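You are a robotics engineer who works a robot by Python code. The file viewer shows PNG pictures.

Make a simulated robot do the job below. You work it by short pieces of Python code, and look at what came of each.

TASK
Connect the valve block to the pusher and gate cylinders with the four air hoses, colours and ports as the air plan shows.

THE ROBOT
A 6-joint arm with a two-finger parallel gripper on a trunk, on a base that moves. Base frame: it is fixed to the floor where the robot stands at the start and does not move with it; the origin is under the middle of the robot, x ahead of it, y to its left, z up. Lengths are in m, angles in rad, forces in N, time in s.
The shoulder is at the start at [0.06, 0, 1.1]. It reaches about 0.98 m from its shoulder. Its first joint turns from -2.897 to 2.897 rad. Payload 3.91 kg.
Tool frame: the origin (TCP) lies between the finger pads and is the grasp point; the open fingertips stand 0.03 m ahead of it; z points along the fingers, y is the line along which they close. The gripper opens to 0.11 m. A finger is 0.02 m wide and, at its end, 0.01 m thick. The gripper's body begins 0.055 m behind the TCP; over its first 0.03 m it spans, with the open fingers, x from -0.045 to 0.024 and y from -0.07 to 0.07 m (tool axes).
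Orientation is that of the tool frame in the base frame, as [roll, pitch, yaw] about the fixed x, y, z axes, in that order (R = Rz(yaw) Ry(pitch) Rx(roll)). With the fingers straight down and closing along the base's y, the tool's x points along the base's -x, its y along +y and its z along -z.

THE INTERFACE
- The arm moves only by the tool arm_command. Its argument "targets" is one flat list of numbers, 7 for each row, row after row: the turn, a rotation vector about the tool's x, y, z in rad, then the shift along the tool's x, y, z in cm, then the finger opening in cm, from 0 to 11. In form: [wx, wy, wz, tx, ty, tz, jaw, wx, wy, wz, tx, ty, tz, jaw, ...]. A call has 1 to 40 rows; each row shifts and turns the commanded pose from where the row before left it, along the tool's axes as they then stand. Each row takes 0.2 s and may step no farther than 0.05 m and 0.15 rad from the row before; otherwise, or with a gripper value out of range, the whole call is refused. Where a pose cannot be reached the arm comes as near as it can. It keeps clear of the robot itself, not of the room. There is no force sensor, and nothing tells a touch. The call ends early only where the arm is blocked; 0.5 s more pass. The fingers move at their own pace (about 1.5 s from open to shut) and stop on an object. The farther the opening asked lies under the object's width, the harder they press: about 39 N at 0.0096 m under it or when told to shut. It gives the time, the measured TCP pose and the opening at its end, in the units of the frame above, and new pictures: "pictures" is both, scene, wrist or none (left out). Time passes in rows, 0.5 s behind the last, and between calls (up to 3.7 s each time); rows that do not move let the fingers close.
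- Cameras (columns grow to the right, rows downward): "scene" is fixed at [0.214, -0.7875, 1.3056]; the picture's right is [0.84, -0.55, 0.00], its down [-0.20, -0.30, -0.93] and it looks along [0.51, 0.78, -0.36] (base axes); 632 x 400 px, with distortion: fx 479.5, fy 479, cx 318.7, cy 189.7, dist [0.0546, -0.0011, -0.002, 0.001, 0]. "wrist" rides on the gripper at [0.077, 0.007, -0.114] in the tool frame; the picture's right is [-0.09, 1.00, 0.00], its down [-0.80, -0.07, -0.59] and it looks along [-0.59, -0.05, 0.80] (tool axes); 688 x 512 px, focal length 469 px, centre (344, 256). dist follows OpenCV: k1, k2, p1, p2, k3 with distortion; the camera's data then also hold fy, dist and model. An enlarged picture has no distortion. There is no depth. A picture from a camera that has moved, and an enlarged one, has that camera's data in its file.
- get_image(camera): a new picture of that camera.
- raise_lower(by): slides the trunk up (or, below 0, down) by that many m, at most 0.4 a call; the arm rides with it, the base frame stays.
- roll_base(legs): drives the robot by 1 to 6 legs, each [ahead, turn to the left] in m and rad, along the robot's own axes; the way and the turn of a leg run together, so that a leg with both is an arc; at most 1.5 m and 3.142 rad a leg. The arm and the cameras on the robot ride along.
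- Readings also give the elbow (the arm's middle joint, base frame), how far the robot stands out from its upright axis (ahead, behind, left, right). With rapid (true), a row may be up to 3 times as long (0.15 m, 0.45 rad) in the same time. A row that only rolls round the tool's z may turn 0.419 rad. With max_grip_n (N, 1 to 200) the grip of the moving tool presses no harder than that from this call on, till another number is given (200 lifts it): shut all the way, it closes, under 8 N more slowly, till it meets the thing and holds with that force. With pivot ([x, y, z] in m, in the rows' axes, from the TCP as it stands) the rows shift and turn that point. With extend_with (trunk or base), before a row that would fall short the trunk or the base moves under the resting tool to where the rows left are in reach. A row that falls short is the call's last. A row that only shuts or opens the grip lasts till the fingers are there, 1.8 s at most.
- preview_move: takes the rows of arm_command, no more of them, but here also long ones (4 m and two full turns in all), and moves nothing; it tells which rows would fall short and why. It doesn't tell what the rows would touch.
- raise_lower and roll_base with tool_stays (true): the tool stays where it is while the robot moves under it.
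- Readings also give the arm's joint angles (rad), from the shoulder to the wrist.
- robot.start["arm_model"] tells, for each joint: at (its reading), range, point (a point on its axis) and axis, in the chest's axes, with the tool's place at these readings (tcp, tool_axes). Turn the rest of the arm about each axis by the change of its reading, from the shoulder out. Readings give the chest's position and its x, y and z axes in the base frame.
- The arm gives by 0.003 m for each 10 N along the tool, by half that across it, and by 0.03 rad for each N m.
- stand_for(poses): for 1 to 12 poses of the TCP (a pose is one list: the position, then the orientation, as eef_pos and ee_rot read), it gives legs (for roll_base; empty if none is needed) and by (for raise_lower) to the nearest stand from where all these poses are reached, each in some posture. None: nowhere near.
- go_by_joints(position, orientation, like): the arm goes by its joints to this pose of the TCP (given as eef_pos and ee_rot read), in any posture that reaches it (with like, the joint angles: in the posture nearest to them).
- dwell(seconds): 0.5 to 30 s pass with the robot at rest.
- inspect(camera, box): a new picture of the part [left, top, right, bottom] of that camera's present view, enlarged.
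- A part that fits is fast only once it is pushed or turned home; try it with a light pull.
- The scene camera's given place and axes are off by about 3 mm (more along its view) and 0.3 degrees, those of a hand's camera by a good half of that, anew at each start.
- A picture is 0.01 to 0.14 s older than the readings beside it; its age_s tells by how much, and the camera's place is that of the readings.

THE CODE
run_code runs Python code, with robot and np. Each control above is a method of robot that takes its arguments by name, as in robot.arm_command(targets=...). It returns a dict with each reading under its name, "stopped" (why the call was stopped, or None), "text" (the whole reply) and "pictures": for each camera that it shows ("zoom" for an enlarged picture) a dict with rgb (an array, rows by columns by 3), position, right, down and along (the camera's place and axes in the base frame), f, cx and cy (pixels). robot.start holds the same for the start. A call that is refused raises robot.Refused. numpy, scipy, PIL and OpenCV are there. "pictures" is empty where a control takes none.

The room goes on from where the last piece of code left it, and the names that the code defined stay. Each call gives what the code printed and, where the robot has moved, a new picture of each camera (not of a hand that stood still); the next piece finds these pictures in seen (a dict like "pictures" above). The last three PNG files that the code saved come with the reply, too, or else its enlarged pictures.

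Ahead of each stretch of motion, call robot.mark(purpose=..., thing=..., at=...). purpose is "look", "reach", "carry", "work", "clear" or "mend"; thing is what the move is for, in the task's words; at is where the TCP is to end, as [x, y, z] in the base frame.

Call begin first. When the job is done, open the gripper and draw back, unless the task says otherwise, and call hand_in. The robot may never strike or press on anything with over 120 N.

Request:
begin()

```text
The code runs in /workdir/runs/start0.
time_s: 0.0
eef_pos: [0.2931, -0.1949, 1.1476]
ee_rot: [-3.141, 0.002, 3.141]
opening: 0.1099
joint angles: [0.696, -0.19, 0.0, 2.269, 0.0, 1.063, -0.696]
elbow: [0.0287, 0.0259, 1.5008]
trunk travel left (down, up): [-0.525, 0.085]
robot x, y, heading: [-0.0001, -0.0035, 0.003]
stands out: [0.35, 0.26, 0.263, 0.264]
chest position: [-0.0007, 0.0003, 1.1003]
chest axes: [[1.0, 0.0, 0.0], [0.0, 1.0, 0.0], [0.0, 0.0, 1.0]]
at 0 s; pictures: scene, wrist
```

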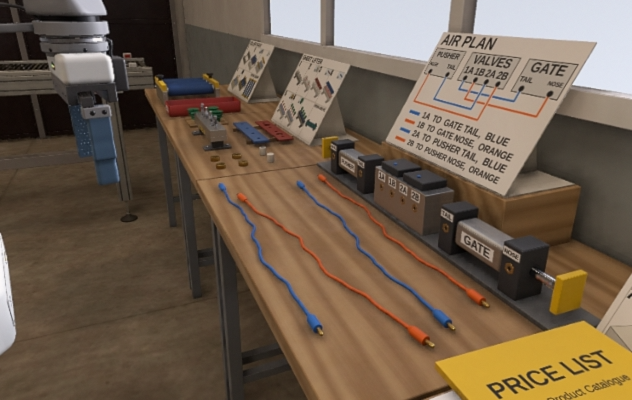

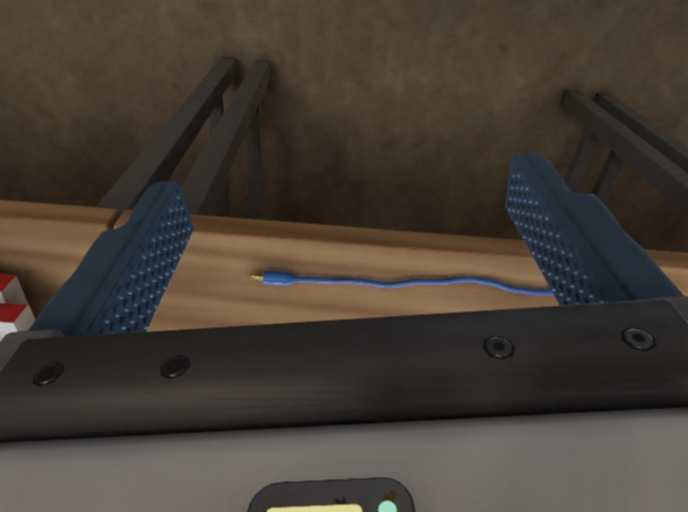

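```python
print(robot.start.keys())
print(robot.start['text'] if 'text' in robot.start else '')
print(robot.start['arm_model'])
for k,v in robot.start['pictures'].items():
    print(k,{a:(b if a!='rgb' else b.shape) for a,b in v.items()})
from PIL import Image
r=robot.inspect(camera='scene',box=[380,20,610,200]); Image.fromarray(r['pictures']['zoom']['rgb']).save('a.png')
print(r['text'], {a:(b if a!='rgb' else b.shape) for a,b in r['pictures']['zoom'].items()})
r=robot.inspect(camera='scene',box=[310,125,470,245]); Image.fromarray(r['pictures']['zoom']['rgb']).save('b.png')
r=robot.inspect(camera='scene',box=[420,190,600,330]); Image.fromarray(r['pictures']['zoom']['rgb']).save('c.png')
```

```text
dict_keys(['stopped', 'text', 'time_s', 'eef_pos', 'ee_rot', 'opening', 'joint angles', 'elbow', 'trunk travel left (down, up)', 'robot x, y, heading', 'stands out', 'chest position', 'chest axes', 'pictures', 'arm_model'])
time_s: 0.0
eef_pos: [0.2931, -0.1949, 1.1476]
ee_rot: [-3.141, 0.002, 3.141]
opening: 0.1099
joint angles: [0.696, -0.19, 0.0, 2.269, 0.0, 1.063, -0.696]
elbow: [0.0287, 0.0259, 1.5008]
trunk travel left (down, up): [-0.525, 0.085]
robot x, y, heading: [-0.0001, -0.0035, 0.003]
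stands out: [0.35, 0.26, 0.263, 0.264]
chest position: [-0.0007, 0.0003, 1.1003]
chest axes: [[1.0, 0.0, 0.0], [0.0, 1.0, 0.0], [0.0, 0.0, 1.0]]
{'at': [0.69586, -0.19076, 0.0, 2.26858, 0.0, 1.06378, -0.69586], 'range': [[-2.86234, 2.86234], [-1.46608, 2.05949], [0.0, 0.0], [0.03491, 2.56563], [-2.86234, 2.86234], [-2.00713, 2.00713], [-3.00197, 3.00197]], 'point': [[0.06, 0.0, -0.1598], [0.06, 0.0, 0.0002], [0.0425, 0.0146, 0.118], [0.0303, 0.0248, 0.4001], [0.1238, -0.0533, 0.3756], [0.2926, -0.1943, 0.2534], [0.2926, -0.1943, 0.1834]], 'axis': [[0.0, 0.0, -1.0], [0.6411, 0.7675, 0.0], [0.0, 0.0, 0.0], [0.6411, 0.7675, 0.0], [0.6709, -0.5604, -0.4856], [0.6411, 0.7675, 0.0], [0.0, 0.0, -1.0]], 'slides': [False, False, False, False, False, False, False], 'tcp': [0.2926, -0.1943, 0.0484], 'tool_axes': [[-1.0, 0.0, 0.0], [0.0, 1.0, 0.0], [0.0, 0.0, -1.0]]}
scene {'position': array([ 0.214 , -0.7875,  1.3056]), 'right': array([ 0.8364, -0.5481,  0.    ]), 'down': array([-0.1963, -0.2996, -0.9336]), 'along': array([ 0.5117,  0.7809, -0.3582]), 'f': 479.5, 'cx': 318.7, 'cy': 189.7, 'fy': 479.0, 'dist': array([ 0.0546, -0.0011, -0.002 ,  0.001 ,  0.    ]), 'model': 'radial', 'age_s': 0.105, 'rgb': (400, 632, 3)}
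wrist {'position': array([ 0.2168, -0.1866,  1.263 ]), 'right': array([ 8.830e-02,  9.961e-01, -4.000e-04]), 'down': array([ 0.801 , -0.0707,  0.5945]), 'along': array([ 0.5921, -0.0528, -0.8041]), 'f': 469.1, 'cx': 344.0, 'cy': 256.0, 'age_s': 0.051, 'rgb': (512, 688, 3)}
2.22 times; it has an f, cx and cy of its own {'position': array([ 0.214 , -0.7875,  1.3056]), 'right': array([ 0.8364, -0.5481,  0.    ]), 'down': array([-0.1963, -0.2996, -0.9336]), 'along': array([ 0.5117,  0.7809, -0.3582]), 'f': 1062.3, 'cx': -67.3, 'cy': 372.6, 'age_s': 0.105, 'rgb': (396, 632, 3)}
at 0 s; pictures: a.png, b.png, c.png
```

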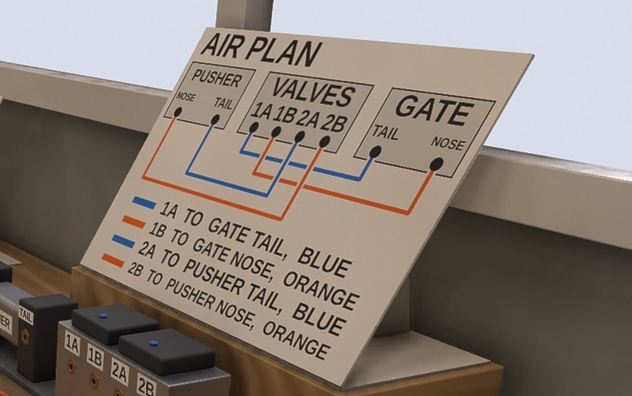

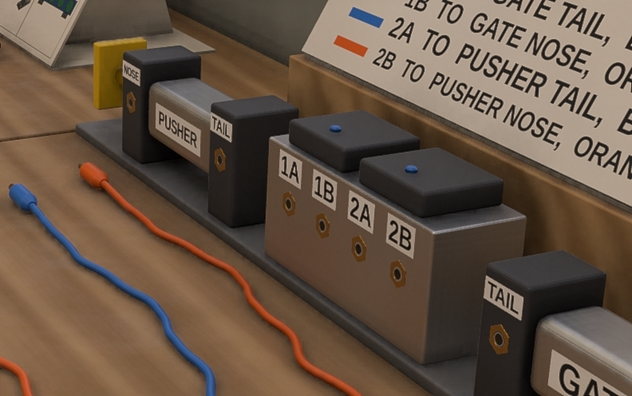

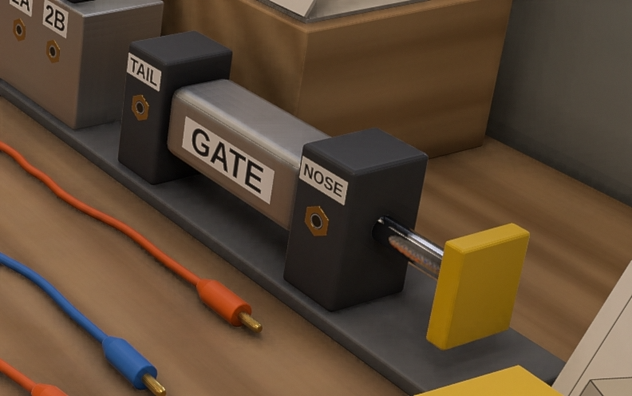

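```python
import cv2
Z={}
def zoom(cam,box,name):
    r=robot.inspect(camera=cam,box=box); p=r['pictures']['zoom']; Z[name]=p
    Image.fromarray(p['rgb']).save(name+'.png'); print(name,p['rgb'].shape,p['f'],p['cx'],p['cy']); return p
zoom('scene',[290,295,395,361],'s1')
zoom('wrist',[230,235,345,320],'w1')
zoom('scene',[200,160,340,250],'s2')
```

```text
s1 (396, 632, 3) 2894.0 173.1 -634.5
w1 (512, 688, 3) 2806.5 682.0 127.4
s2 (396, 632, 3) 2108.5 529.4 130.4
at 0 s; pictures: s1.png, w1.png, s2.png
```

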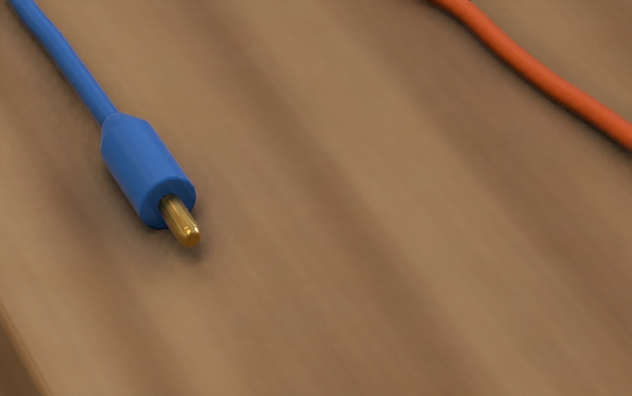

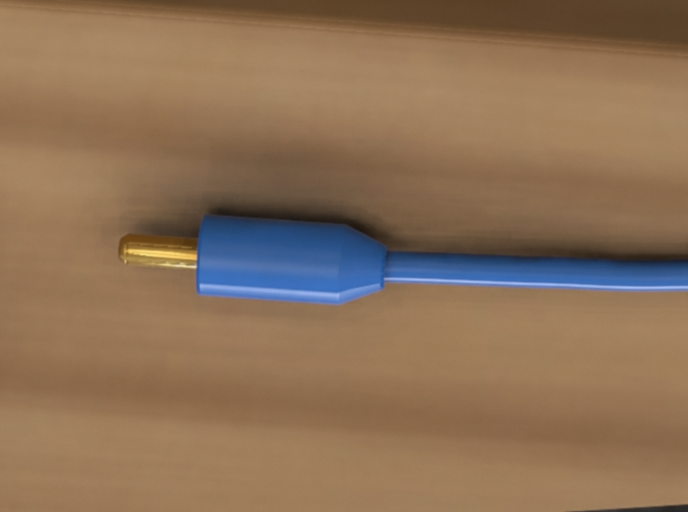

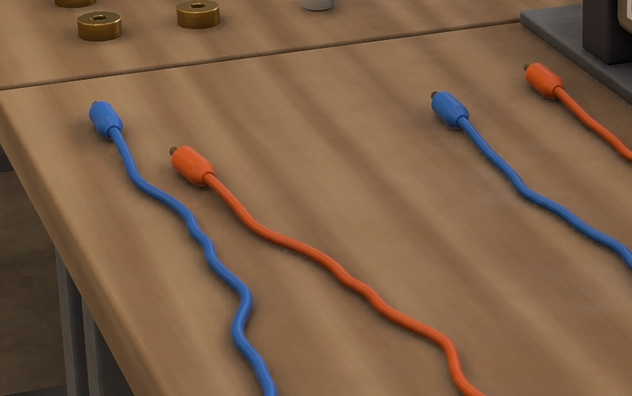

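```python
def ray(p,u,v):
    if 'dist' in p and p.get('dist') is not None and np.any(p['dist']):
        K=np.array([[p['f'],0,p['cx']],[0,p.get('fy',p['f']),p['cy']],[0,0,1]])
        x,y=cv2.undistortPoints(np.array([[[u,v]]],float),K,np.array(p['dist']))[0,0]
    else:
        x=(u-p['cx'])/p['f']; y=(v-p['cy'])/p['f']
    d=np.array(p['along'])+x*np.array(p['right'])+y*np.array(p['down'])
    return np.array(p['position']),d/np.linalg.norm(d)
def tri(*rays):
    A=np.zeros((3,3));b=np.zeros(3)
    for o,d in rays:
        M=np.eye(3)-np.outer(d,d);A+=M;b+=M@o
    X=np.linalg.solve(A,b)
    return X,[np.linalg.norm(np.cross(X-o,d)) for o,d in rays]
def onz(p,u,v,z):
    o,d=ray(p,u,v);return o+d*(z-o[2])/d[2]
def onx(p,u,v,x):
    o,d=ray(p,u,v);return o+d*(x-o[0])/d[0]
def proj(p,X):
    X=np.array(X)-p['position'];c=np.array([X@p['right'],X@p['down'],X@p['along']])
    if 'dist' in p and p.get('dist') is not None and np.any(p['dist']):
        K=np.array([[p['f'],0,p['cx']],[0,p.get('fy',p['f']),p['cy']],[0,0,1]])
        return cv2.projectPoints(c[None],np.zeros(3),np.zeros(3),K,np.array(p['dist']))[0][0,0]
    return np.array([p['cx']+p['f']*c[0]/c[2],p['cy']+p['f']*c[1]/c[2]])
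np.set_printoptions(precision=4,suppress=True)
print(tri(ray(Z['s1'],190,237),ray(Z['w1'],119,249)))
print(tri(ray(Z['s1'],168,202),ray(Z['w1'],199,254)))
print(tri(ray(Z['s1'],111,118),ray(Z['w1'],386,267)))
zoom('scene',[400,285,505,351],'s3')
zoom('scene',[315,130,420,196],'s4')
zoom('scene',[370,165,475,231],'s5')
```

```text
(array([ 0.527 , -0.3166,  0.8674]), [np.float64(0.0004553519922028584), np.float64(0.0004553519922027759)])
(array([ 0.5298, -0.3025,  0.8671]), [np.float64(0.0006184891328058424), np.float64(0.0006184891328060429)])
(array([ 0.5347, -0.2688,  0.8689]), [np.float64(0.0008253736878305033), np.float64(0.0008253736878305819)])
s3 (396, 632, 3) 2879.1 -479.8 -568.1
s4 (396, 632, 3) 2875.4 24.4 357.6
s5 (396, 632, 3) 2875.4 -303.3 147.9
at 0 s; pictures: s3.png, s4.png, s5.png
```

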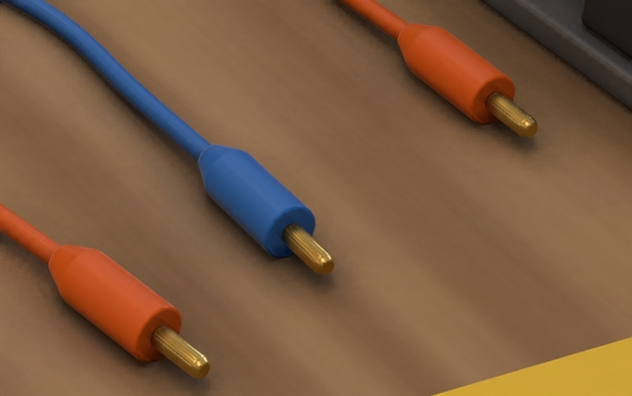

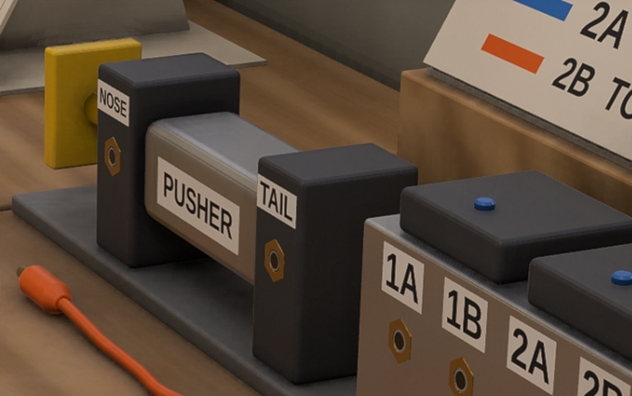

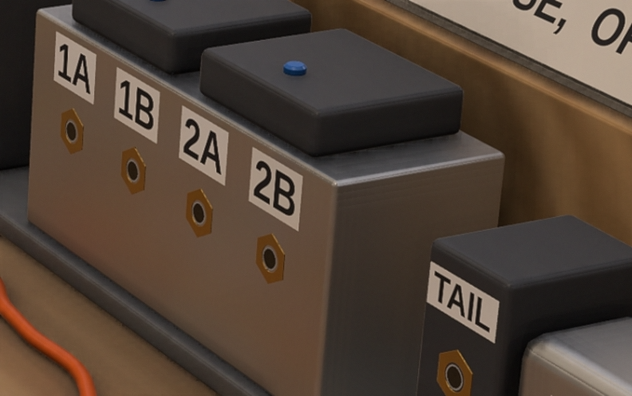

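```python
zp=0.8675
def P(n,u,v,z=zp): return onz(Z[n],u,v,z)
print('B1 R tip,face,back',P('s1',190,237),P('s1',168,202),P('s1',111,118))
print('O1 R',P('s3',202,368),P('s3',160,332),P('s3',58,254))
print('B2 R',P('s3',326,266),P('s3',291,233),P('s3',206,153))
print('O2 R',P('s3',530,128),P('s3',495,99),P('s3',404,32))
zoom('scene',[205,170,265,210],'s6')
zoom('scene',[285,163,345,203],'s7')
zoom('scene',[435,195,540,300],'s8')
# base plate and block bottom edges
print('plate front left corner bottom',P('s4',12,210,0.86),'top',P('s4',12,196,0.868))
```

```text
B1 R tip,face,back [ 0.5275 -0.3164  0.8675] [ 0.5303 -0.3025  0.8675] [ 0.5367 -0.2664  0.8675]
O1 R [ 0.6416 -0.4209  0.8675] [ 0.6427 -0.4064  0.8675] [ 0.6431 -0.3717  0.8675]
B2 R [ 0.6941 -0.4107  0.8675] [ 0.6968 -0.397   0.8675] [ 0.7037 -0.3618  0.8675]
O2 R [ 0.7824 -0.4002  0.8675] [ 0.7855 -0.3865  0.8675] [ 0.7906 -0.3515  0.8675]
s6 (396, 632, 3) 4739.6 1141.9 194.4
s7 (396, 632, 3) 4739.6 352.4 264.0
s8 (396, 632, 3) 1815.8 -316.8 -20.4
plate front left corner bottom [0.9582 0.3595 0.86  ] top [0.957  0.3577 0.868 ]
at 0 s; pictures: s6.png, s7.png, s8.png
```

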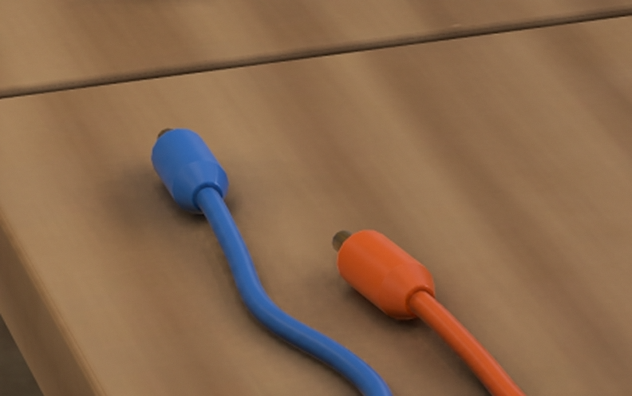

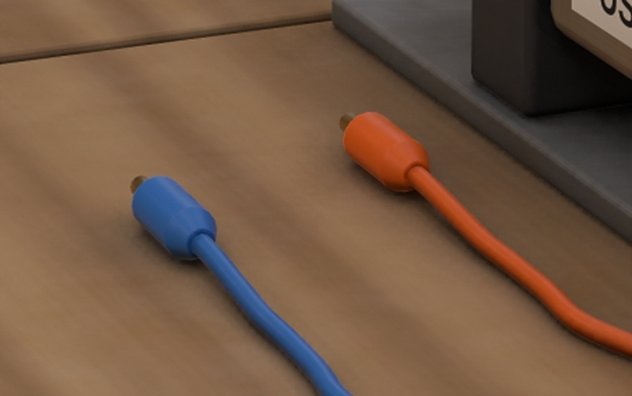

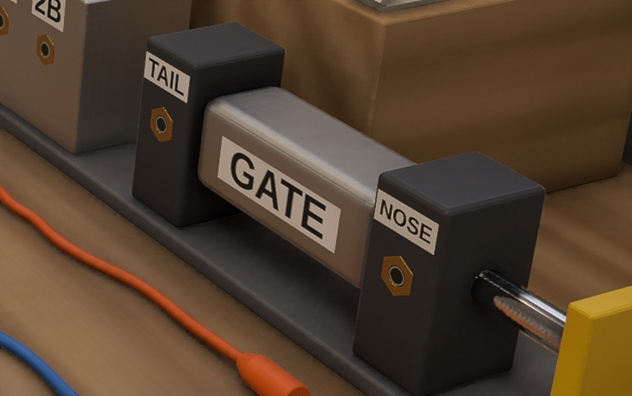

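```python
print('B1 L back',P('s6',208,198),'tip',P('s6',165,135))
print('O1 L back',P('s6',421,302),'tip',P('s6',341,241))
print('B2 L back',P('s7',203,245),'tip',P('s7',139,185))
print('O2 L back',P('s7',416,176),'tip',P('s7',347,122))
for zt in (0.868,0.87):
    print(zt)
    pts=[P('s4',97,250,zt),P('s4',130,268,zt),P('s4',253,355,zt),P('s4',299,385,zt),P('s5',28,220,zt),P('s8',76,153,zt),P('s8',133,197,zt),P('s8',178,227,zt),P('s8',354,353,zt),P('s8',419,398,zt)]
    pts=np.array(pts);print(pts)
    print(np.polyfit(pts[:,1],pts[:,0],1))
S0=robot.start['pictures']['scene']
print('table edge',onz(S0,196,181,.86),onz(S0,310,399,.86))
print('plate front bottom edge',P('s4',12,210,.86),P('s8',0,128,.86),P('s8',330,378,.86))
print('plate front top edge',P('s4',12,196,.868),P('s8',0,108,.868),P('s8',370,396,.868))
```

```text
B1 L back [0.6373 0.2973 0.8675] tip [0.6461 0.3474 0.8675]
O1 L back [0.6528 0.2026 0.8675] tip [0.6534 0.2507 0.8675]
B2 L back [0.8148 0.2005 0.8675] tip [0.8243 0.2489 0.8675]
O2 L back [0.8908 0.2139 0.8675] tip [0.8994 0.2612 0.8675]
0.868
[[ 0.9452  0.266   0.868 ]
 [ 0.9434  0.2365  0.868 ]
 [ 0.9222  0.1157  0.868 ]
 [ 0.917   0.0776  0.868 ]
 [ 0.9056  0.0269  0.868 ]
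 [ 0.8732 -0.1676  0.868 ]
 [ 0.8615 -0.2202  0.868 ]
 [ 0.8567 -0.2549  0.868 ]
 [ 0.8346 -0.3764  0.868 ]
 [ 0.8287 -0.4137  0.868 ]]
[0.1752 0.9013]
0.87
[[ 0.9419  0.2612  0.87  ]
 [ 0.94    0.2318  0.87  ]
 [ 0.919   0.1116  0.87  ]
 [ 0.9137  0.0736  0.87  ]
 [ 0.9025  0.0232  0.87  ]
 [ 0.8702 -0.1704  0.87  ]
 [ 0.8585 -0.2228  0.87  ]
 [ 0.8537 -0.2574  0.87  ]
 [ 0.8318 -0.3783  0.87  ]
 [ 0.8259 -0.4154  0.87  ]]
[0.1752 0.8987]
table edge [0.6079 0.4212 0.86  ] [ 0.4542 -0.4015  0.86  ]
plate front bottom edge [0.9582 0.3595 0.86  ] [ 0.872  -0.1098  0.86  ] [ 0.8207 -0.376   0.86  ]
plate front top edge [0.957  0.3577 0.868 ] [ 0.8781 -0.1025  0.868 ] [ 0.8127 -0.4014  0.868 ]
at 0 s; pictures: none, as the robot has not moved
```

```python
th=-np.arctan(0.178)
U=np.array([np.cos(th),np.sin(th),0]);V=np.array([-np.sin(th),np.cos(th),0]);W=np.array([0,0,1.])
def uvz(X): X=np.array(X);return np.array([X@U,X@V,X[2]])
def xyz(u,v,z): return u*U+v*V+z*W
def onu(p,a,b,u0):
    o,d=ray(p,a,b);return o+d*(u0-o@U)/(d@U)
u0=np.array([0.9013,0,0])@U
print(np.degrees(th),u0)
pp={'PN':('s4',113,157),'PT':('s4',274,260),'1A':('s5',72,131),'1B':('s5',133,171),'2A':('s5',199,213),'2B':('s5',270,258),'GT':('s8',161,125),'GN':('s8',397,276)}
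port0={}
for k,(n,a,b) in pp.items():
    X=onu(Z[n],a,b,u0-0.001);port0[k]=X;print(k,X,uvz(X))
for nm,n,a,b in [('PN top','s4',99,66),('PT top','s4',259,157),('V top l','s5',37,8),('V top r','s5',334,183),('GT top','s8',148,39),('GN top','s8',380,177),('GN top r','s8',446,213),('GT top r','s8',197,66)]:
    print(nm,uvz(onu(Z[n],a,b,u0)))
for nm,X in [('B1R',[0.5303,-0.3025,.8675]),('O1R',[0.6427,-0.4064,.8675]),('B2R',[0.6968,-0.397,.8675]),('O2R',[0.7855,-0.3865,.8675]),('B1L',[0.6435,0.333,.8675]),('O1L',[0.6532,0.237,.8675]),('B2L',[0.8215,0.2345,.8675]),('O2L',[0.897,0.2475,.8675]),('edge',[0.6079,0.4212,.86]),('edge',[0.4542,-0.4015,.86])]:
    print(nm,uvz(X))
zoom('scene',[420,280,632,400],'s9')
zoom('scene',[0,0,200,220],'s10')
Image.fromarray(cv2.resize(S0['rgb'],None,fx=2,fy=2,interpolation=cv2.INTER_CUBIC)).save('full.png')
```

```text
-10.092939831982033 0.8873521857870408
PN [0.9455 0.2543 0.9166] [0.8864 0.4161 0.9166]
PT [0.9177 0.0978 0.9168] [0.8864 0.2571 0.9168]
1A [ 0.8996 -0.0037  0.9168] [0.8864 0.1541 0.9168]
1B [ 0.8918 -0.0477  0.9165] [0.8864 0.1093 0.9165]
2A [ 0.8839 -0.0919  0.9167] [0.8864 0.0644 0.9167]
2B [ 0.8761 -0.1361  0.9169] [0.8864 0.0195 0.9169]
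GT [ 0.8582 -0.2363  0.9161] [ 0.8864 -0.0822  0.9161]
GN [ 0.8302 -0.3938  0.9164] [ 0.8864 -0.2422  0.9164]
PN top [0.8874 0.4347 0.9552]
PT top [0.8874 0.2749 0.9562]
V top l [0.8874 0.1864 0.9565]
V top r [ 0.8874 -0.0114  0.9557]
GT top [ 0.8874 -0.0645  0.9553]
GN top [ 0.8874 -0.2241  0.9541]
GN top r [ 0.8874 -0.2608  0.9552]
GT top r [ 0.8874 -0.1026  0.956 ]
B1R [ 0.5751 -0.2049  0.8675]
O1R [ 0.704  -0.2875  0.8675]
B2R [ 0.7556 -0.2687  0.8675]
O2R [ 0.8411 -0.2429  0.8675]
B1L [0.5752 0.4406 0.8675]
O1L [0.6016 0.3478 0.8675]
B2L [0.7677 0.3748 0.8675]
O2L [0.8397 0.4009 0.8675]
edge [0.5247 0.5212 0.86  ]
edge [ 0.5175 -0.3157  0.86  ]
s9 (396, 632, 3) 1473.6 -307.5 -250.9
s10 (396, 632, 3) 872.2 611.0 340.6
at 0 s; pictures: s9.png, s10.png, full.png
```

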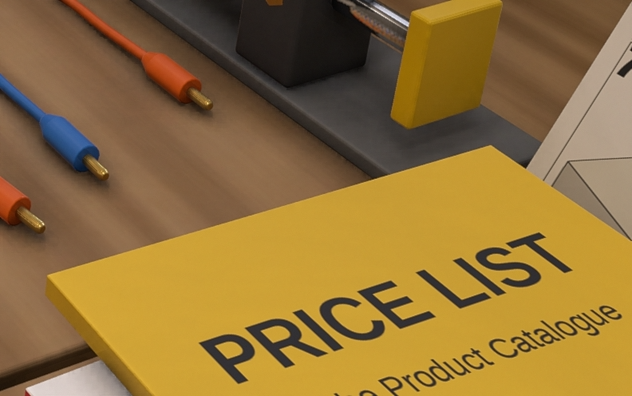

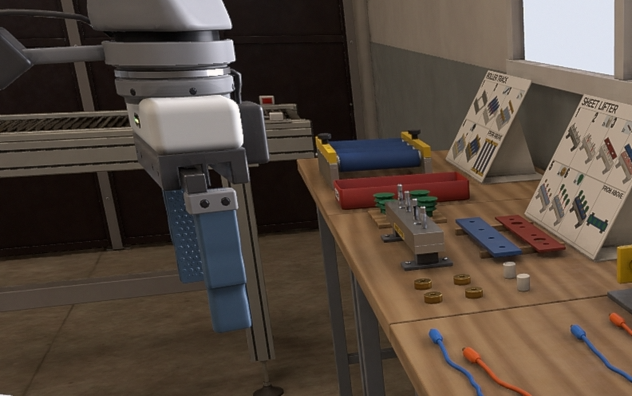

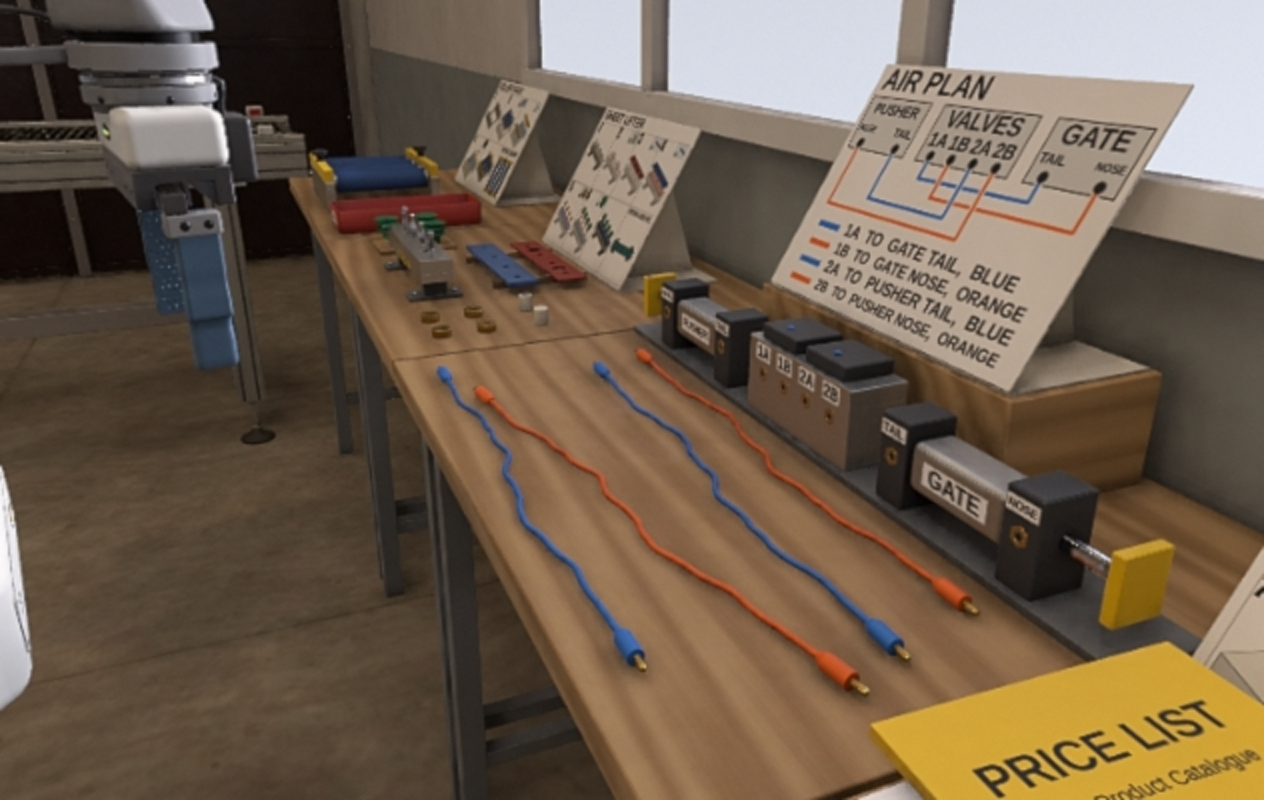

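```python
from scipy.spatial.transform import Rotation as Rot
def Rof(rpy): return Rot.from_euler('xyz',rpy).as_matrix()
p=zoom('scene',[30,40,160,195],'g1')
img=p['rgb'].copy()
R0=Rof(robot.start['ee_rot']);t0=np.array(robot.start['eef_pos'])
def drawbox(img,p,t,R,lo,hi,col):
    import itertools
    cs=list(itertools.product(*zip(lo,hi)))
    for a in cs:
        for b in cs:
            if sum(x!=y for x,y in zip(a,b))==1:
                A=proj(p,t+R@np.array(a));B=proj(p,t+R@np.array(b))
                cv2.line(img,tuple(int(round(x)) for x in A),tuple(int(round(x)) for x in B),col,1,cv2.LINE_AA)
drawbox(img,p,t0,R0,[-.045,-.07,-.085],[.024,.07,-.055],(255,0,0))
drawbox(img,p,t0,R0,[-.01,-.065,-.0],[.01,-.055,.03],(0,255,0))
drawbox(img,p,t0,R0,[-.01,.055,-.0],[.01,.065,.03],(0,255,0))
Image.fromarray(cv2.resize(img,None,fx=2,fy=2,interpolation=cv2.INTER_CUBIC)).save('g1o.png')
zoom('scene',[45,70,135,130],'g2')
zoom('wrist',[0,130,260,400],'g3')
# fixture heights
print('tube top front', uvz(onu(Z['s8'],215,98,u0+0.008)), uvz(onu(Z['s8'],205,110,u0+0.004)))
print('coil', uvz(onu(Z['s5'],203,50,u0+0.008)),uvz(onu(Z['s5'],314,112,u0+0.008)),uvz(onu(Z['s5'],314,155,u0+0.008)))
def Pose(u,v,z,tipdir):
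    x=-np.array(tipdir);zz=np.array([0,0,-1.]);R=np.array([x,np.cross(zz,x),zz]).T
    return list(xyz(u,v,z))+list(Rot.from_matrix(R).as_euler('xyz'))
print(robot.stand_for(poses=[Pose(.87,.416,.94,U),Pose(.87,-.242,.94,U),Pose(.575,.43,.89,V),Pose(.575,-.19,.89,-V),Pose(.84,.39,.89,V),Pose(.84,-.23,.89,-V),Pose(.87,.416,1.0,U)])['text'])
```

```text
g1 (396, 632, 3) 1236.6 866.3 381.5
g2 (396, 632, 3) 3173.2 1807.9 782.5
g3 (512, 688, 3) 889.6 652.3 238.9
tube top front [ 0.8954 -0.1085  0.9403] [ 0.8914 -0.1071  0.934 ]
coil [0.8954 0.0822 0.9712] [0.8954 0.0137 0.971 ] [0.8954 0.0117 0.9562]
legs: [[0.3, 0.0]]
by: 0.0
at 0 s; pictures: scene, wrist, g1o.png, g2.png, g3.png
```

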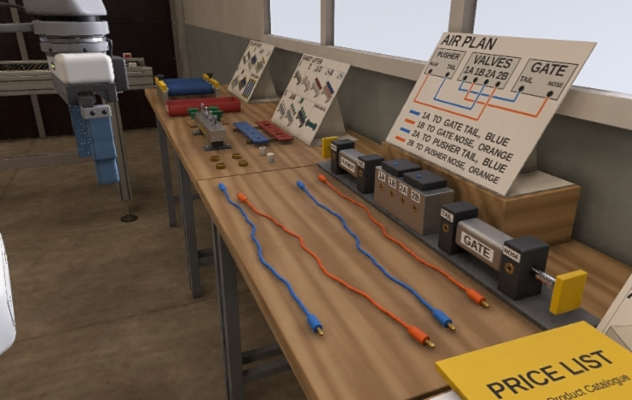

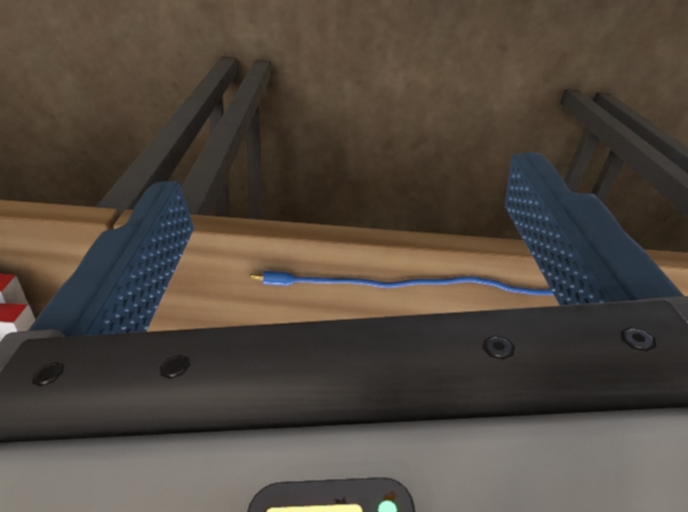

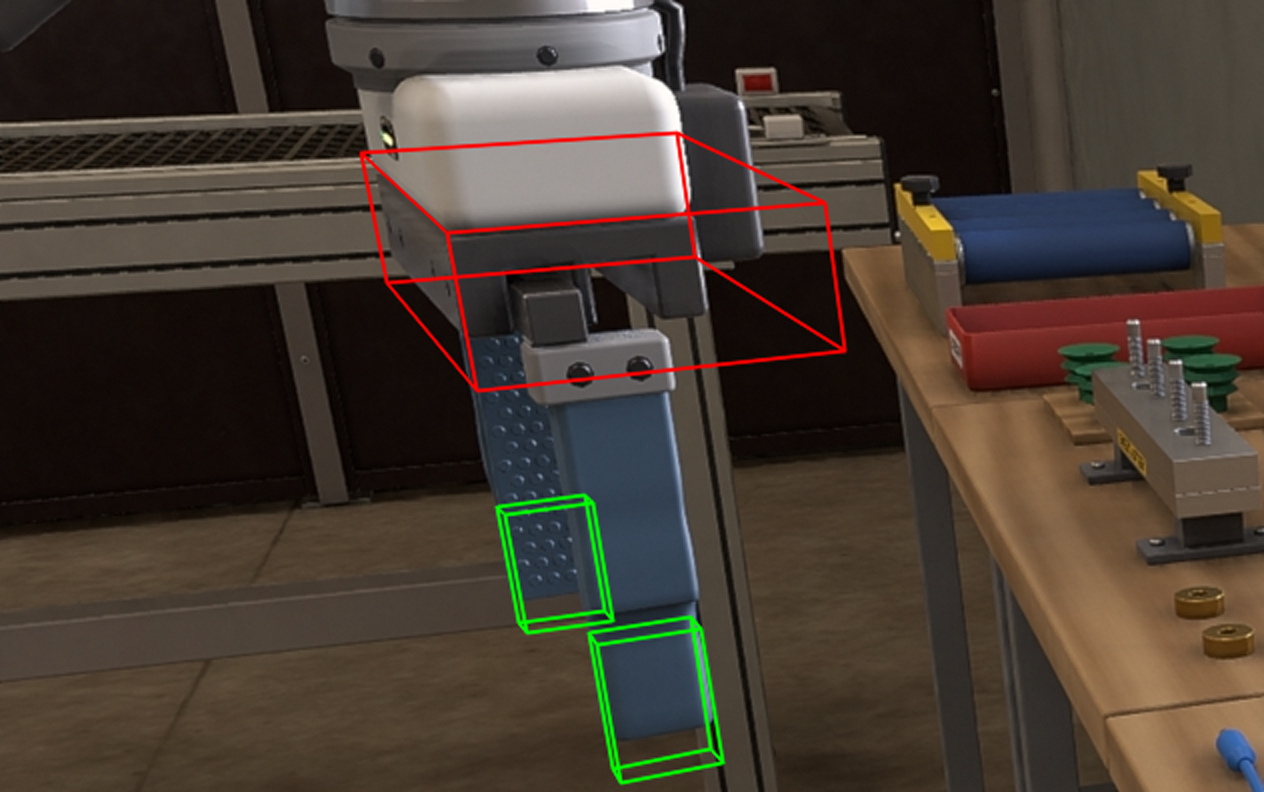

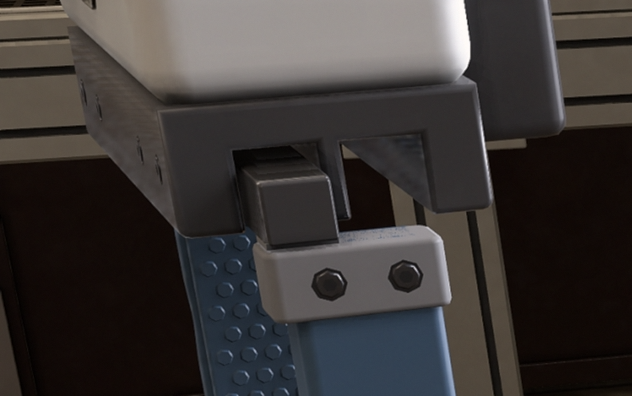

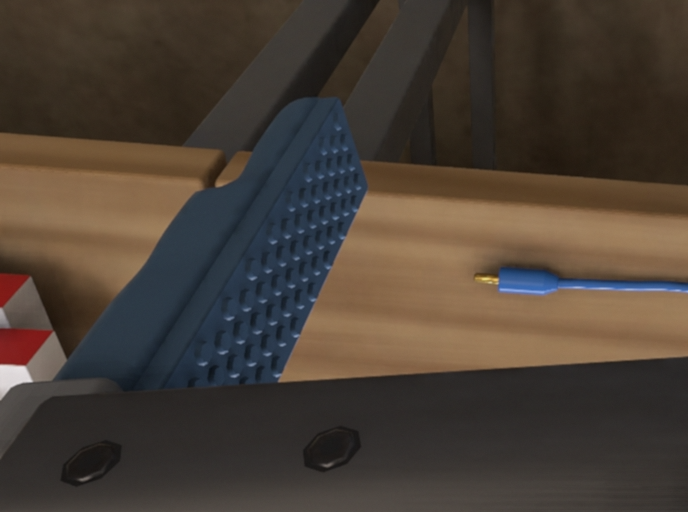

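```python
def totool(p,t,R):
    q=dict(p);q['position']=R.T@(p['position']-t)
    for k in('right','down','along'): q[k]=R.T@p[k]
    return q
q=totool(Z['g3'],t0,R0);print({k:q[k] for k in('position','right','down','along')})
def ony(p,a,b,y):
    o,d=ray(p,a,b);return o+d*(y-o[1])/d[1]
print(ony(q,338,97,-.055),ony(q,367,188,-.055))
W0=totool(robot.start['pictures']['wrist'],t0,R0)
print(ony(W0,513,155,.055),ony(W0,506,205,.055))
qs=totool(Z['g1'],t0,R0)
print('scene near finger tip outer',ony(qs,622/2,740/2,-.065),ony(qs,708/2,725/2,-.065))
qs=totool(Z['g2'],t0,R0)
for y in(-.05,-.055,-.06): print('rail',y,ony(qs,178,232,y),ony(qs,490,207,y),ony(qs,160,108,y))
print('rail far end',onx(qs,87,133,0.024),'near',onx(qs,178,232,0.024))
AM=robot.start['arm_model']
def fk(qj):
    R=np.array(AM['tool_axes']).T.copy();t=np.array(AM['tcp'],float)
    for i in range(6,-1,-1):
        ax=np.array(AM['axis'][i],float)
        if not ax.any(): continue
        Ri=Rot.from_rotvec(ax/np.linalg.norm(ax)*(qj[i]-AM['at'][i])).as_matrix();pt=np.array(AM['point'][i])
        t=pt+Ri@(t-pt);R=Ri@R
    return t,R
from scipy.optimize import least_squares
rng=np.array(AM['range']);idx=[0,1,3,4,5,6]
def ik(t,R,q0=None):
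    q0=np.array(AM['at'] if q0 is None else q0,float)
    def f(x):
        qq=q0.copy();qq[idx]=x;a,B=fk(qq);return np.r_[a-t,0.2*Rot.from_matrix(B@R.T).as_rotvec()]
    s=least_squares(f,q0[idx],bounds=(rng[idx,0],rng[idx,1]));qq=q0.copy();qq[idx]=s.x;return qq,np.linalg.norm(s.fun)
for bx in(0.2,0.23):
  print(bx)
  for ps in [Pose(.87,.416,.94,U),Pose(.87,-.242,.94,U),Pose(.575,.43,.89,V),Pose(.575,-.19,.89,-V),Pose(.84,.39,.89,V),Pose(.84,-.23,.89,-V),Pose(.87,.416,1.0,U),Pose(.87,.1,.94,U)]:
    print(*ik(np.array(ps[:3])-[bx,0,1.1003],Rof(ps[3:])))
```

```text
{'position': array([ 0.0761,  0.0082, -0.1156]), 'right': array([-0.0877,  0.9962, -0.    ]), 'down': array([-0.8022, -0.0706, -0.5929]), 'along': array([-0.5905, -0.052 ,  0.8053])}
[ 0.0066 -0.055   0.0293] [-0.0128 -0.055   0.0288]
[0.0108 0.055  0.02  ] [-0.0073  0.055   0.0203]
scene near finger tip outer [ 0.0084 -0.065   0.0211] [-0.0085 -0.065   0.0212]
rail -0.05 [ 0.0224 -0.05   -0.0625] [-0.0231 -0.05   -0.0615] [ 0.0217 -0.05   -0.0812]
rail -0.055 [ 0.0229 -0.055  -0.0633] [-0.0222 -0.055  -0.0624] [ 0.0222 -0.055  -0.0819]
rail -0.06 [ 0.0234 -0.06   -0.0642] [-0.0212 -0.06   -0.0633] [ 0.0227 -0.06   -0.0827]
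rail far end [ 0.024   0.045  -0.0646] near [ 0.024  -0.0656 -0.0652]
0.2
[-0.3667  1.0496  0.      0.9565  0.      1.1355  0.5429] 4.4509963428514656e-10
[ 0.6141  0.9329  0.      1.194  -0.      1.0147 -0.4379] 7.644593131597816e-12
[-0.702   0.6635  0.      1.9353 -0.      0.5429 -0.6926] 8.361864725952192e-09
[ 0.8121  0.5212  0.      2.2635 -0.      0.3568  0.9348] 4.9601356906536866e-11
[-0.3568  1.0029  0.      1.2017 -0.      0.937  -1.0379] 3.292321090689549e-08
[ 0.617   0.9268  0.      1.3633 -0.      0.8515  1.13  ] 1.6254830494540172e-12
[-0.3667  0.9881  0.      0.9121  0.      1.2414  0.5429] 4.616282667471728e-09
[ 0.0877  0.7875  0.      1.4879 -0.      0.8662  0.0885] 2.0605051054316255e-14
0.23
[-0.3823  0.9635  0.      1.1319 -0.      1.0462  0.5585] 1.7976636212749695e-08
[ 0.6405  0.8717  0.      1.3181  0.      0.9518 -0.4644] 3.279261425900386e-08
[-0.7426  0.63    0.      2.0104 -0.      0.5011 -0.652 ] 1.8910208731687017e-08
[ 0.87    0.4967  0.      2.3234 -0.      0.3215  0.877 ] 4.206070460277892e-11
[-0.3729  0.9362  0.      1.3433 -0.      0.8621 -1.0218] 3.572018491799706e-10
[ 0.6449  0.8756  0.      1.4727 -0.      0.7934  1.1021] 8.437502302667517e-14
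[-0.3823  0.8954  0.      1.0942  0.      1.152   0.5585] 2.1041228870396748e-13
[0.0922 0.7261 0.     1.6112 0.     0.8043 0.084 ] 2.4898201808068696e-09
at 0 s; pictures: none, as the robot has not moved
```

```python
LOG=[]
def keep(r,name):
    LOG.append((name,r)); return r
keep(robot.start,'start')
robot.mark(purpose='reach',thing='inner orange air hose',at=[0.503,-0.195,1.148])
r=keep(robot.roll_base(legs=[[0.21,0.0]]),'roll')
print(r['text'])
```

```text
time_s: 2.0
eef_pos: [0.5045, -0.1936, 1.1484]
ee_rot: [-3.141, 0.002, 3.141]
opening: 0.1099
joint angles: [0.696, -0.19, 0.0, 2.269, 0.0, 1.065, -0.696]
elbow: [0.2421, 0.0256, 1.4967]
trunk travel left (down, up): [-0.525, 0.085]
robot x, y, heading: [0.2123, 0.0001, -0.0]
stands out: [0.349, 0.26, 0.263, 0.264]
chest position: [0.2116, -0.0003, 1.0996]
chest axes: [[1.0, -0.0002, 0.0005], [0.0002, 1.0, 0.0], [-0.0005, 0.0, 1.0]]
at 2 s; pictures: scene, wrist
```

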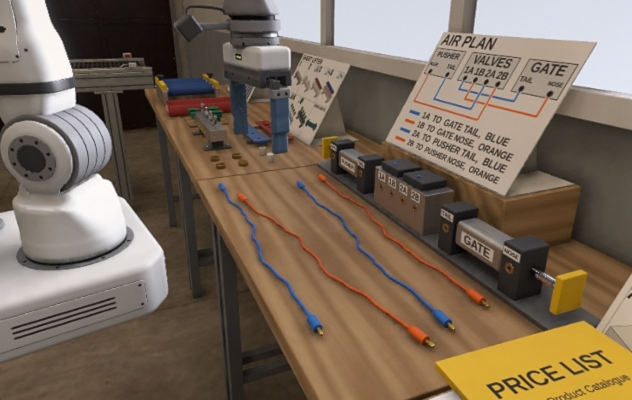

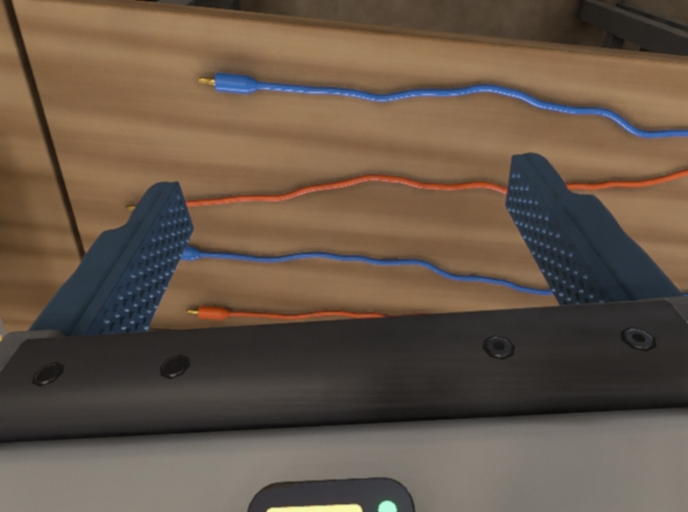

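```python
zoom('wrist',[175,45,290,130],'w2')
zoom('wrist',[150,250,265,335],'w3')
zoom('scene',[215,70,320,160],'g4')
print(Z['w2']['position'],Z['w2']['along'],Z['w2']['right'])
```

```text
w2 (512, 688, 3) 2806.5 1011.1 1264.1
w3 (512, 688, 3) 2806.5 1160.6 37.6
g4 (396, 632, 3) 2116.5 541.5 526.4
[ 0.4298 -0.187   1.2618] [ 0.5921 -0.0525 -0.8041] [ 0.0879  0.9961 -0.0003]
at 2 s; pictures: w2.png, w3.png, g4.png
```

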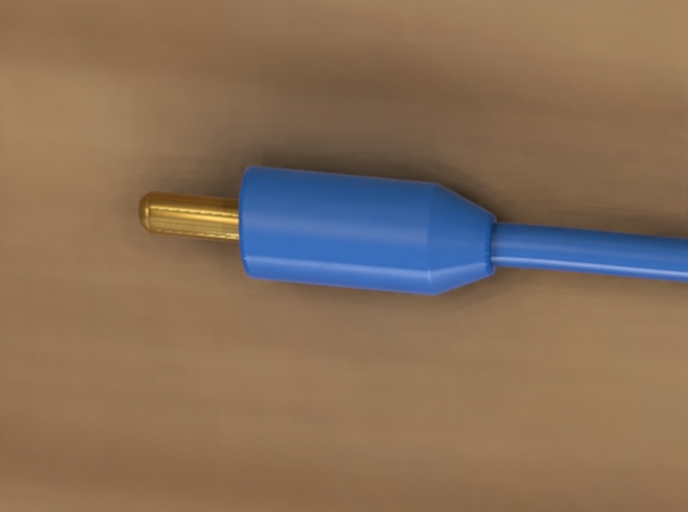

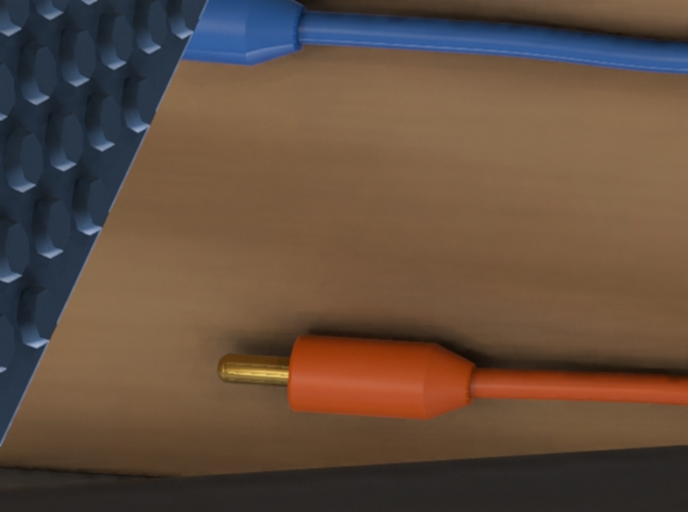

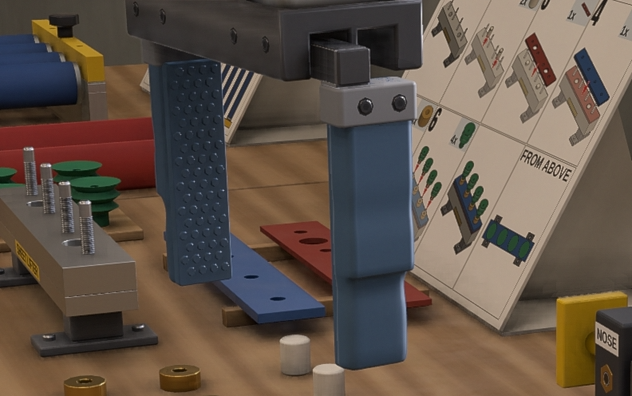

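```python
print('B1R tip ww',tri(ray(Z['w2'],139,212),ray(Z['w1'],119,249)))
print('B1R back ww',tri(ray(Z['w2'],494,245),ray(Z['w1'],386,267)))
print('B1R tip w2-s',tri(ray(Z['w2'],139,212),ray(Z['s1'],190,237)))
print('O2R tip w3-s',tri(ray(Z['w3'],218,368),ray(Z['s3'],530,128)))
print('O2R face w3-s',tri(ray(Z['w3'],293,373),ray(Z['s3'],495,99)))
print('B2R back w3-s',tri(ray(Z['w3'],302,26),ray(Z['s3'],206,153)))
t1=np.array(r['eef_pos']);R1=Rof(r['ee_rot'])
qs=totool(Z['g4'],t1,R1)
print('near tip outer',ony(qs,345,369,-.065),ony(qs,406,361,-.065))
print('far tip inner',ony(qs,178,285,.055),ony(qs,232,279,.055))
print('rail',ony(qs,283,80,-.055),ony(qs,423,67,-.055),ony(qs,128,37,.055))
a,B=fk(r['joint angles']);print(a+r['chest position'],t1)
```

```text
B1R tip ww (array([ 0.5339, -0.3194,  0.8577]), [np.float64(0.0003267961533614745), np.float64(0.0003267961533614435)])
B1R back ww (array([ 0.5428, -0.2708,  0.8574]), [np.float64(0.00033081016023147627), np.float64(0.0003308101602314459)])
B1R tip w2-s (array([ 0.5299, -0.3155,  0.8667]), [np.float64(0.0016668562619460952), np.float64(0.0016668562619462511)])
O2R tip w3-s (array([ 0.7832, -0.3997,  0.8669]), [np.float64(1.1786597183929788e-05), np.float64(1.17865971839151e-05)])
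O2R face w3-s (array([ 0.7861, -0.3859,  0.8668]), [np.float64(0.00018697934514527677), np.float64(0.0001869793451452103)])
B2R back w3-s (array([ 0.7043, -0.3615,  0.8673]), [np.float64(0.0002796858653616605), np.float64(0.0002796858653616615)])
near tip outer [ 0.0127 -0.065   0.0216] [-0.0078 -0.065   0.0226]
far tip inner [0.0119 0.055  0.0224] [-0.008   0.055   0.0231]
rail [ 0.0236 -0.055  -0.0618] [-0.0216 -0.055  -0.0615] [ 0.0235  0.055  -0.0608]
[ 0.5039 -0.1944  1.1476] [ 0.5045 -0.1936  1.1484]
at 2 s; pictures: none, as the robot has not moved
```

```python
zoom('wrist',[110,170,225,255],'fl')
zoom('wrist',[480,140,595,225],'fr')
zoom('scene',[220,105,305,160],'g5')
```

```text
fl (512, 688, 3) 2806.5 1399.9 516.2
fr (512, 688, 3) 2806.5 -813.6 695.7
g5 (396, 632, 3) 3452.3 719.7 608.8
at 2 s; pictures: fl.png, fr.png, g5.png
```

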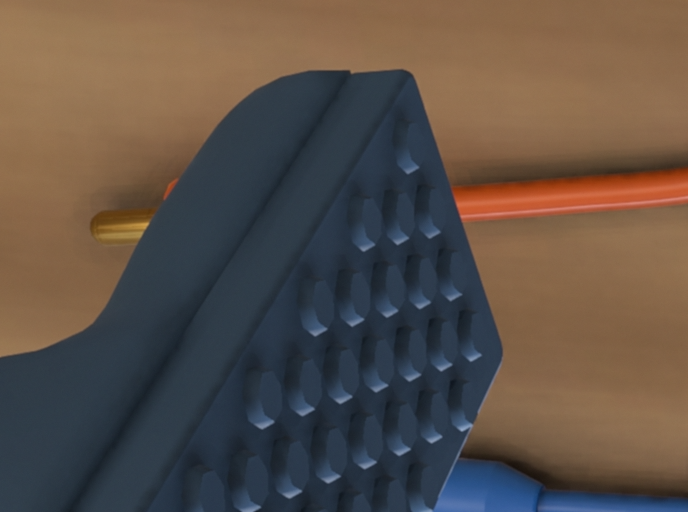

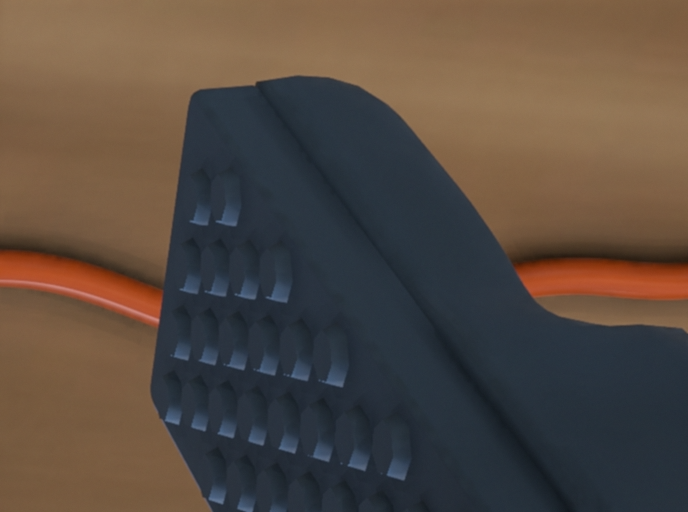

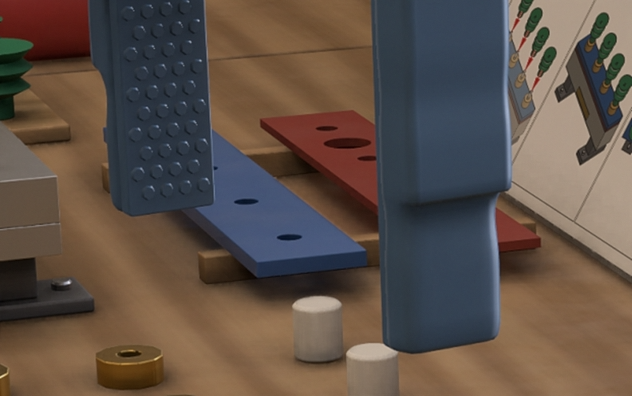

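```python
zoom('wrist',[10,300,220,456],'sl')
zoom('wrist',[465,270,675,426],'sr')
zoom('scene',[218,62,318,125],'g6')
```

```text
sl (512, 688, 3) 1536.9 1094.2 -143.7
sr (512, 688, 3) 1536.9 -396.4 -45.4
g6 (396, 632, 3) 3027.2 634.9 802.7
at 2 s; pictures: sl.png, sr.png, g6.png
```

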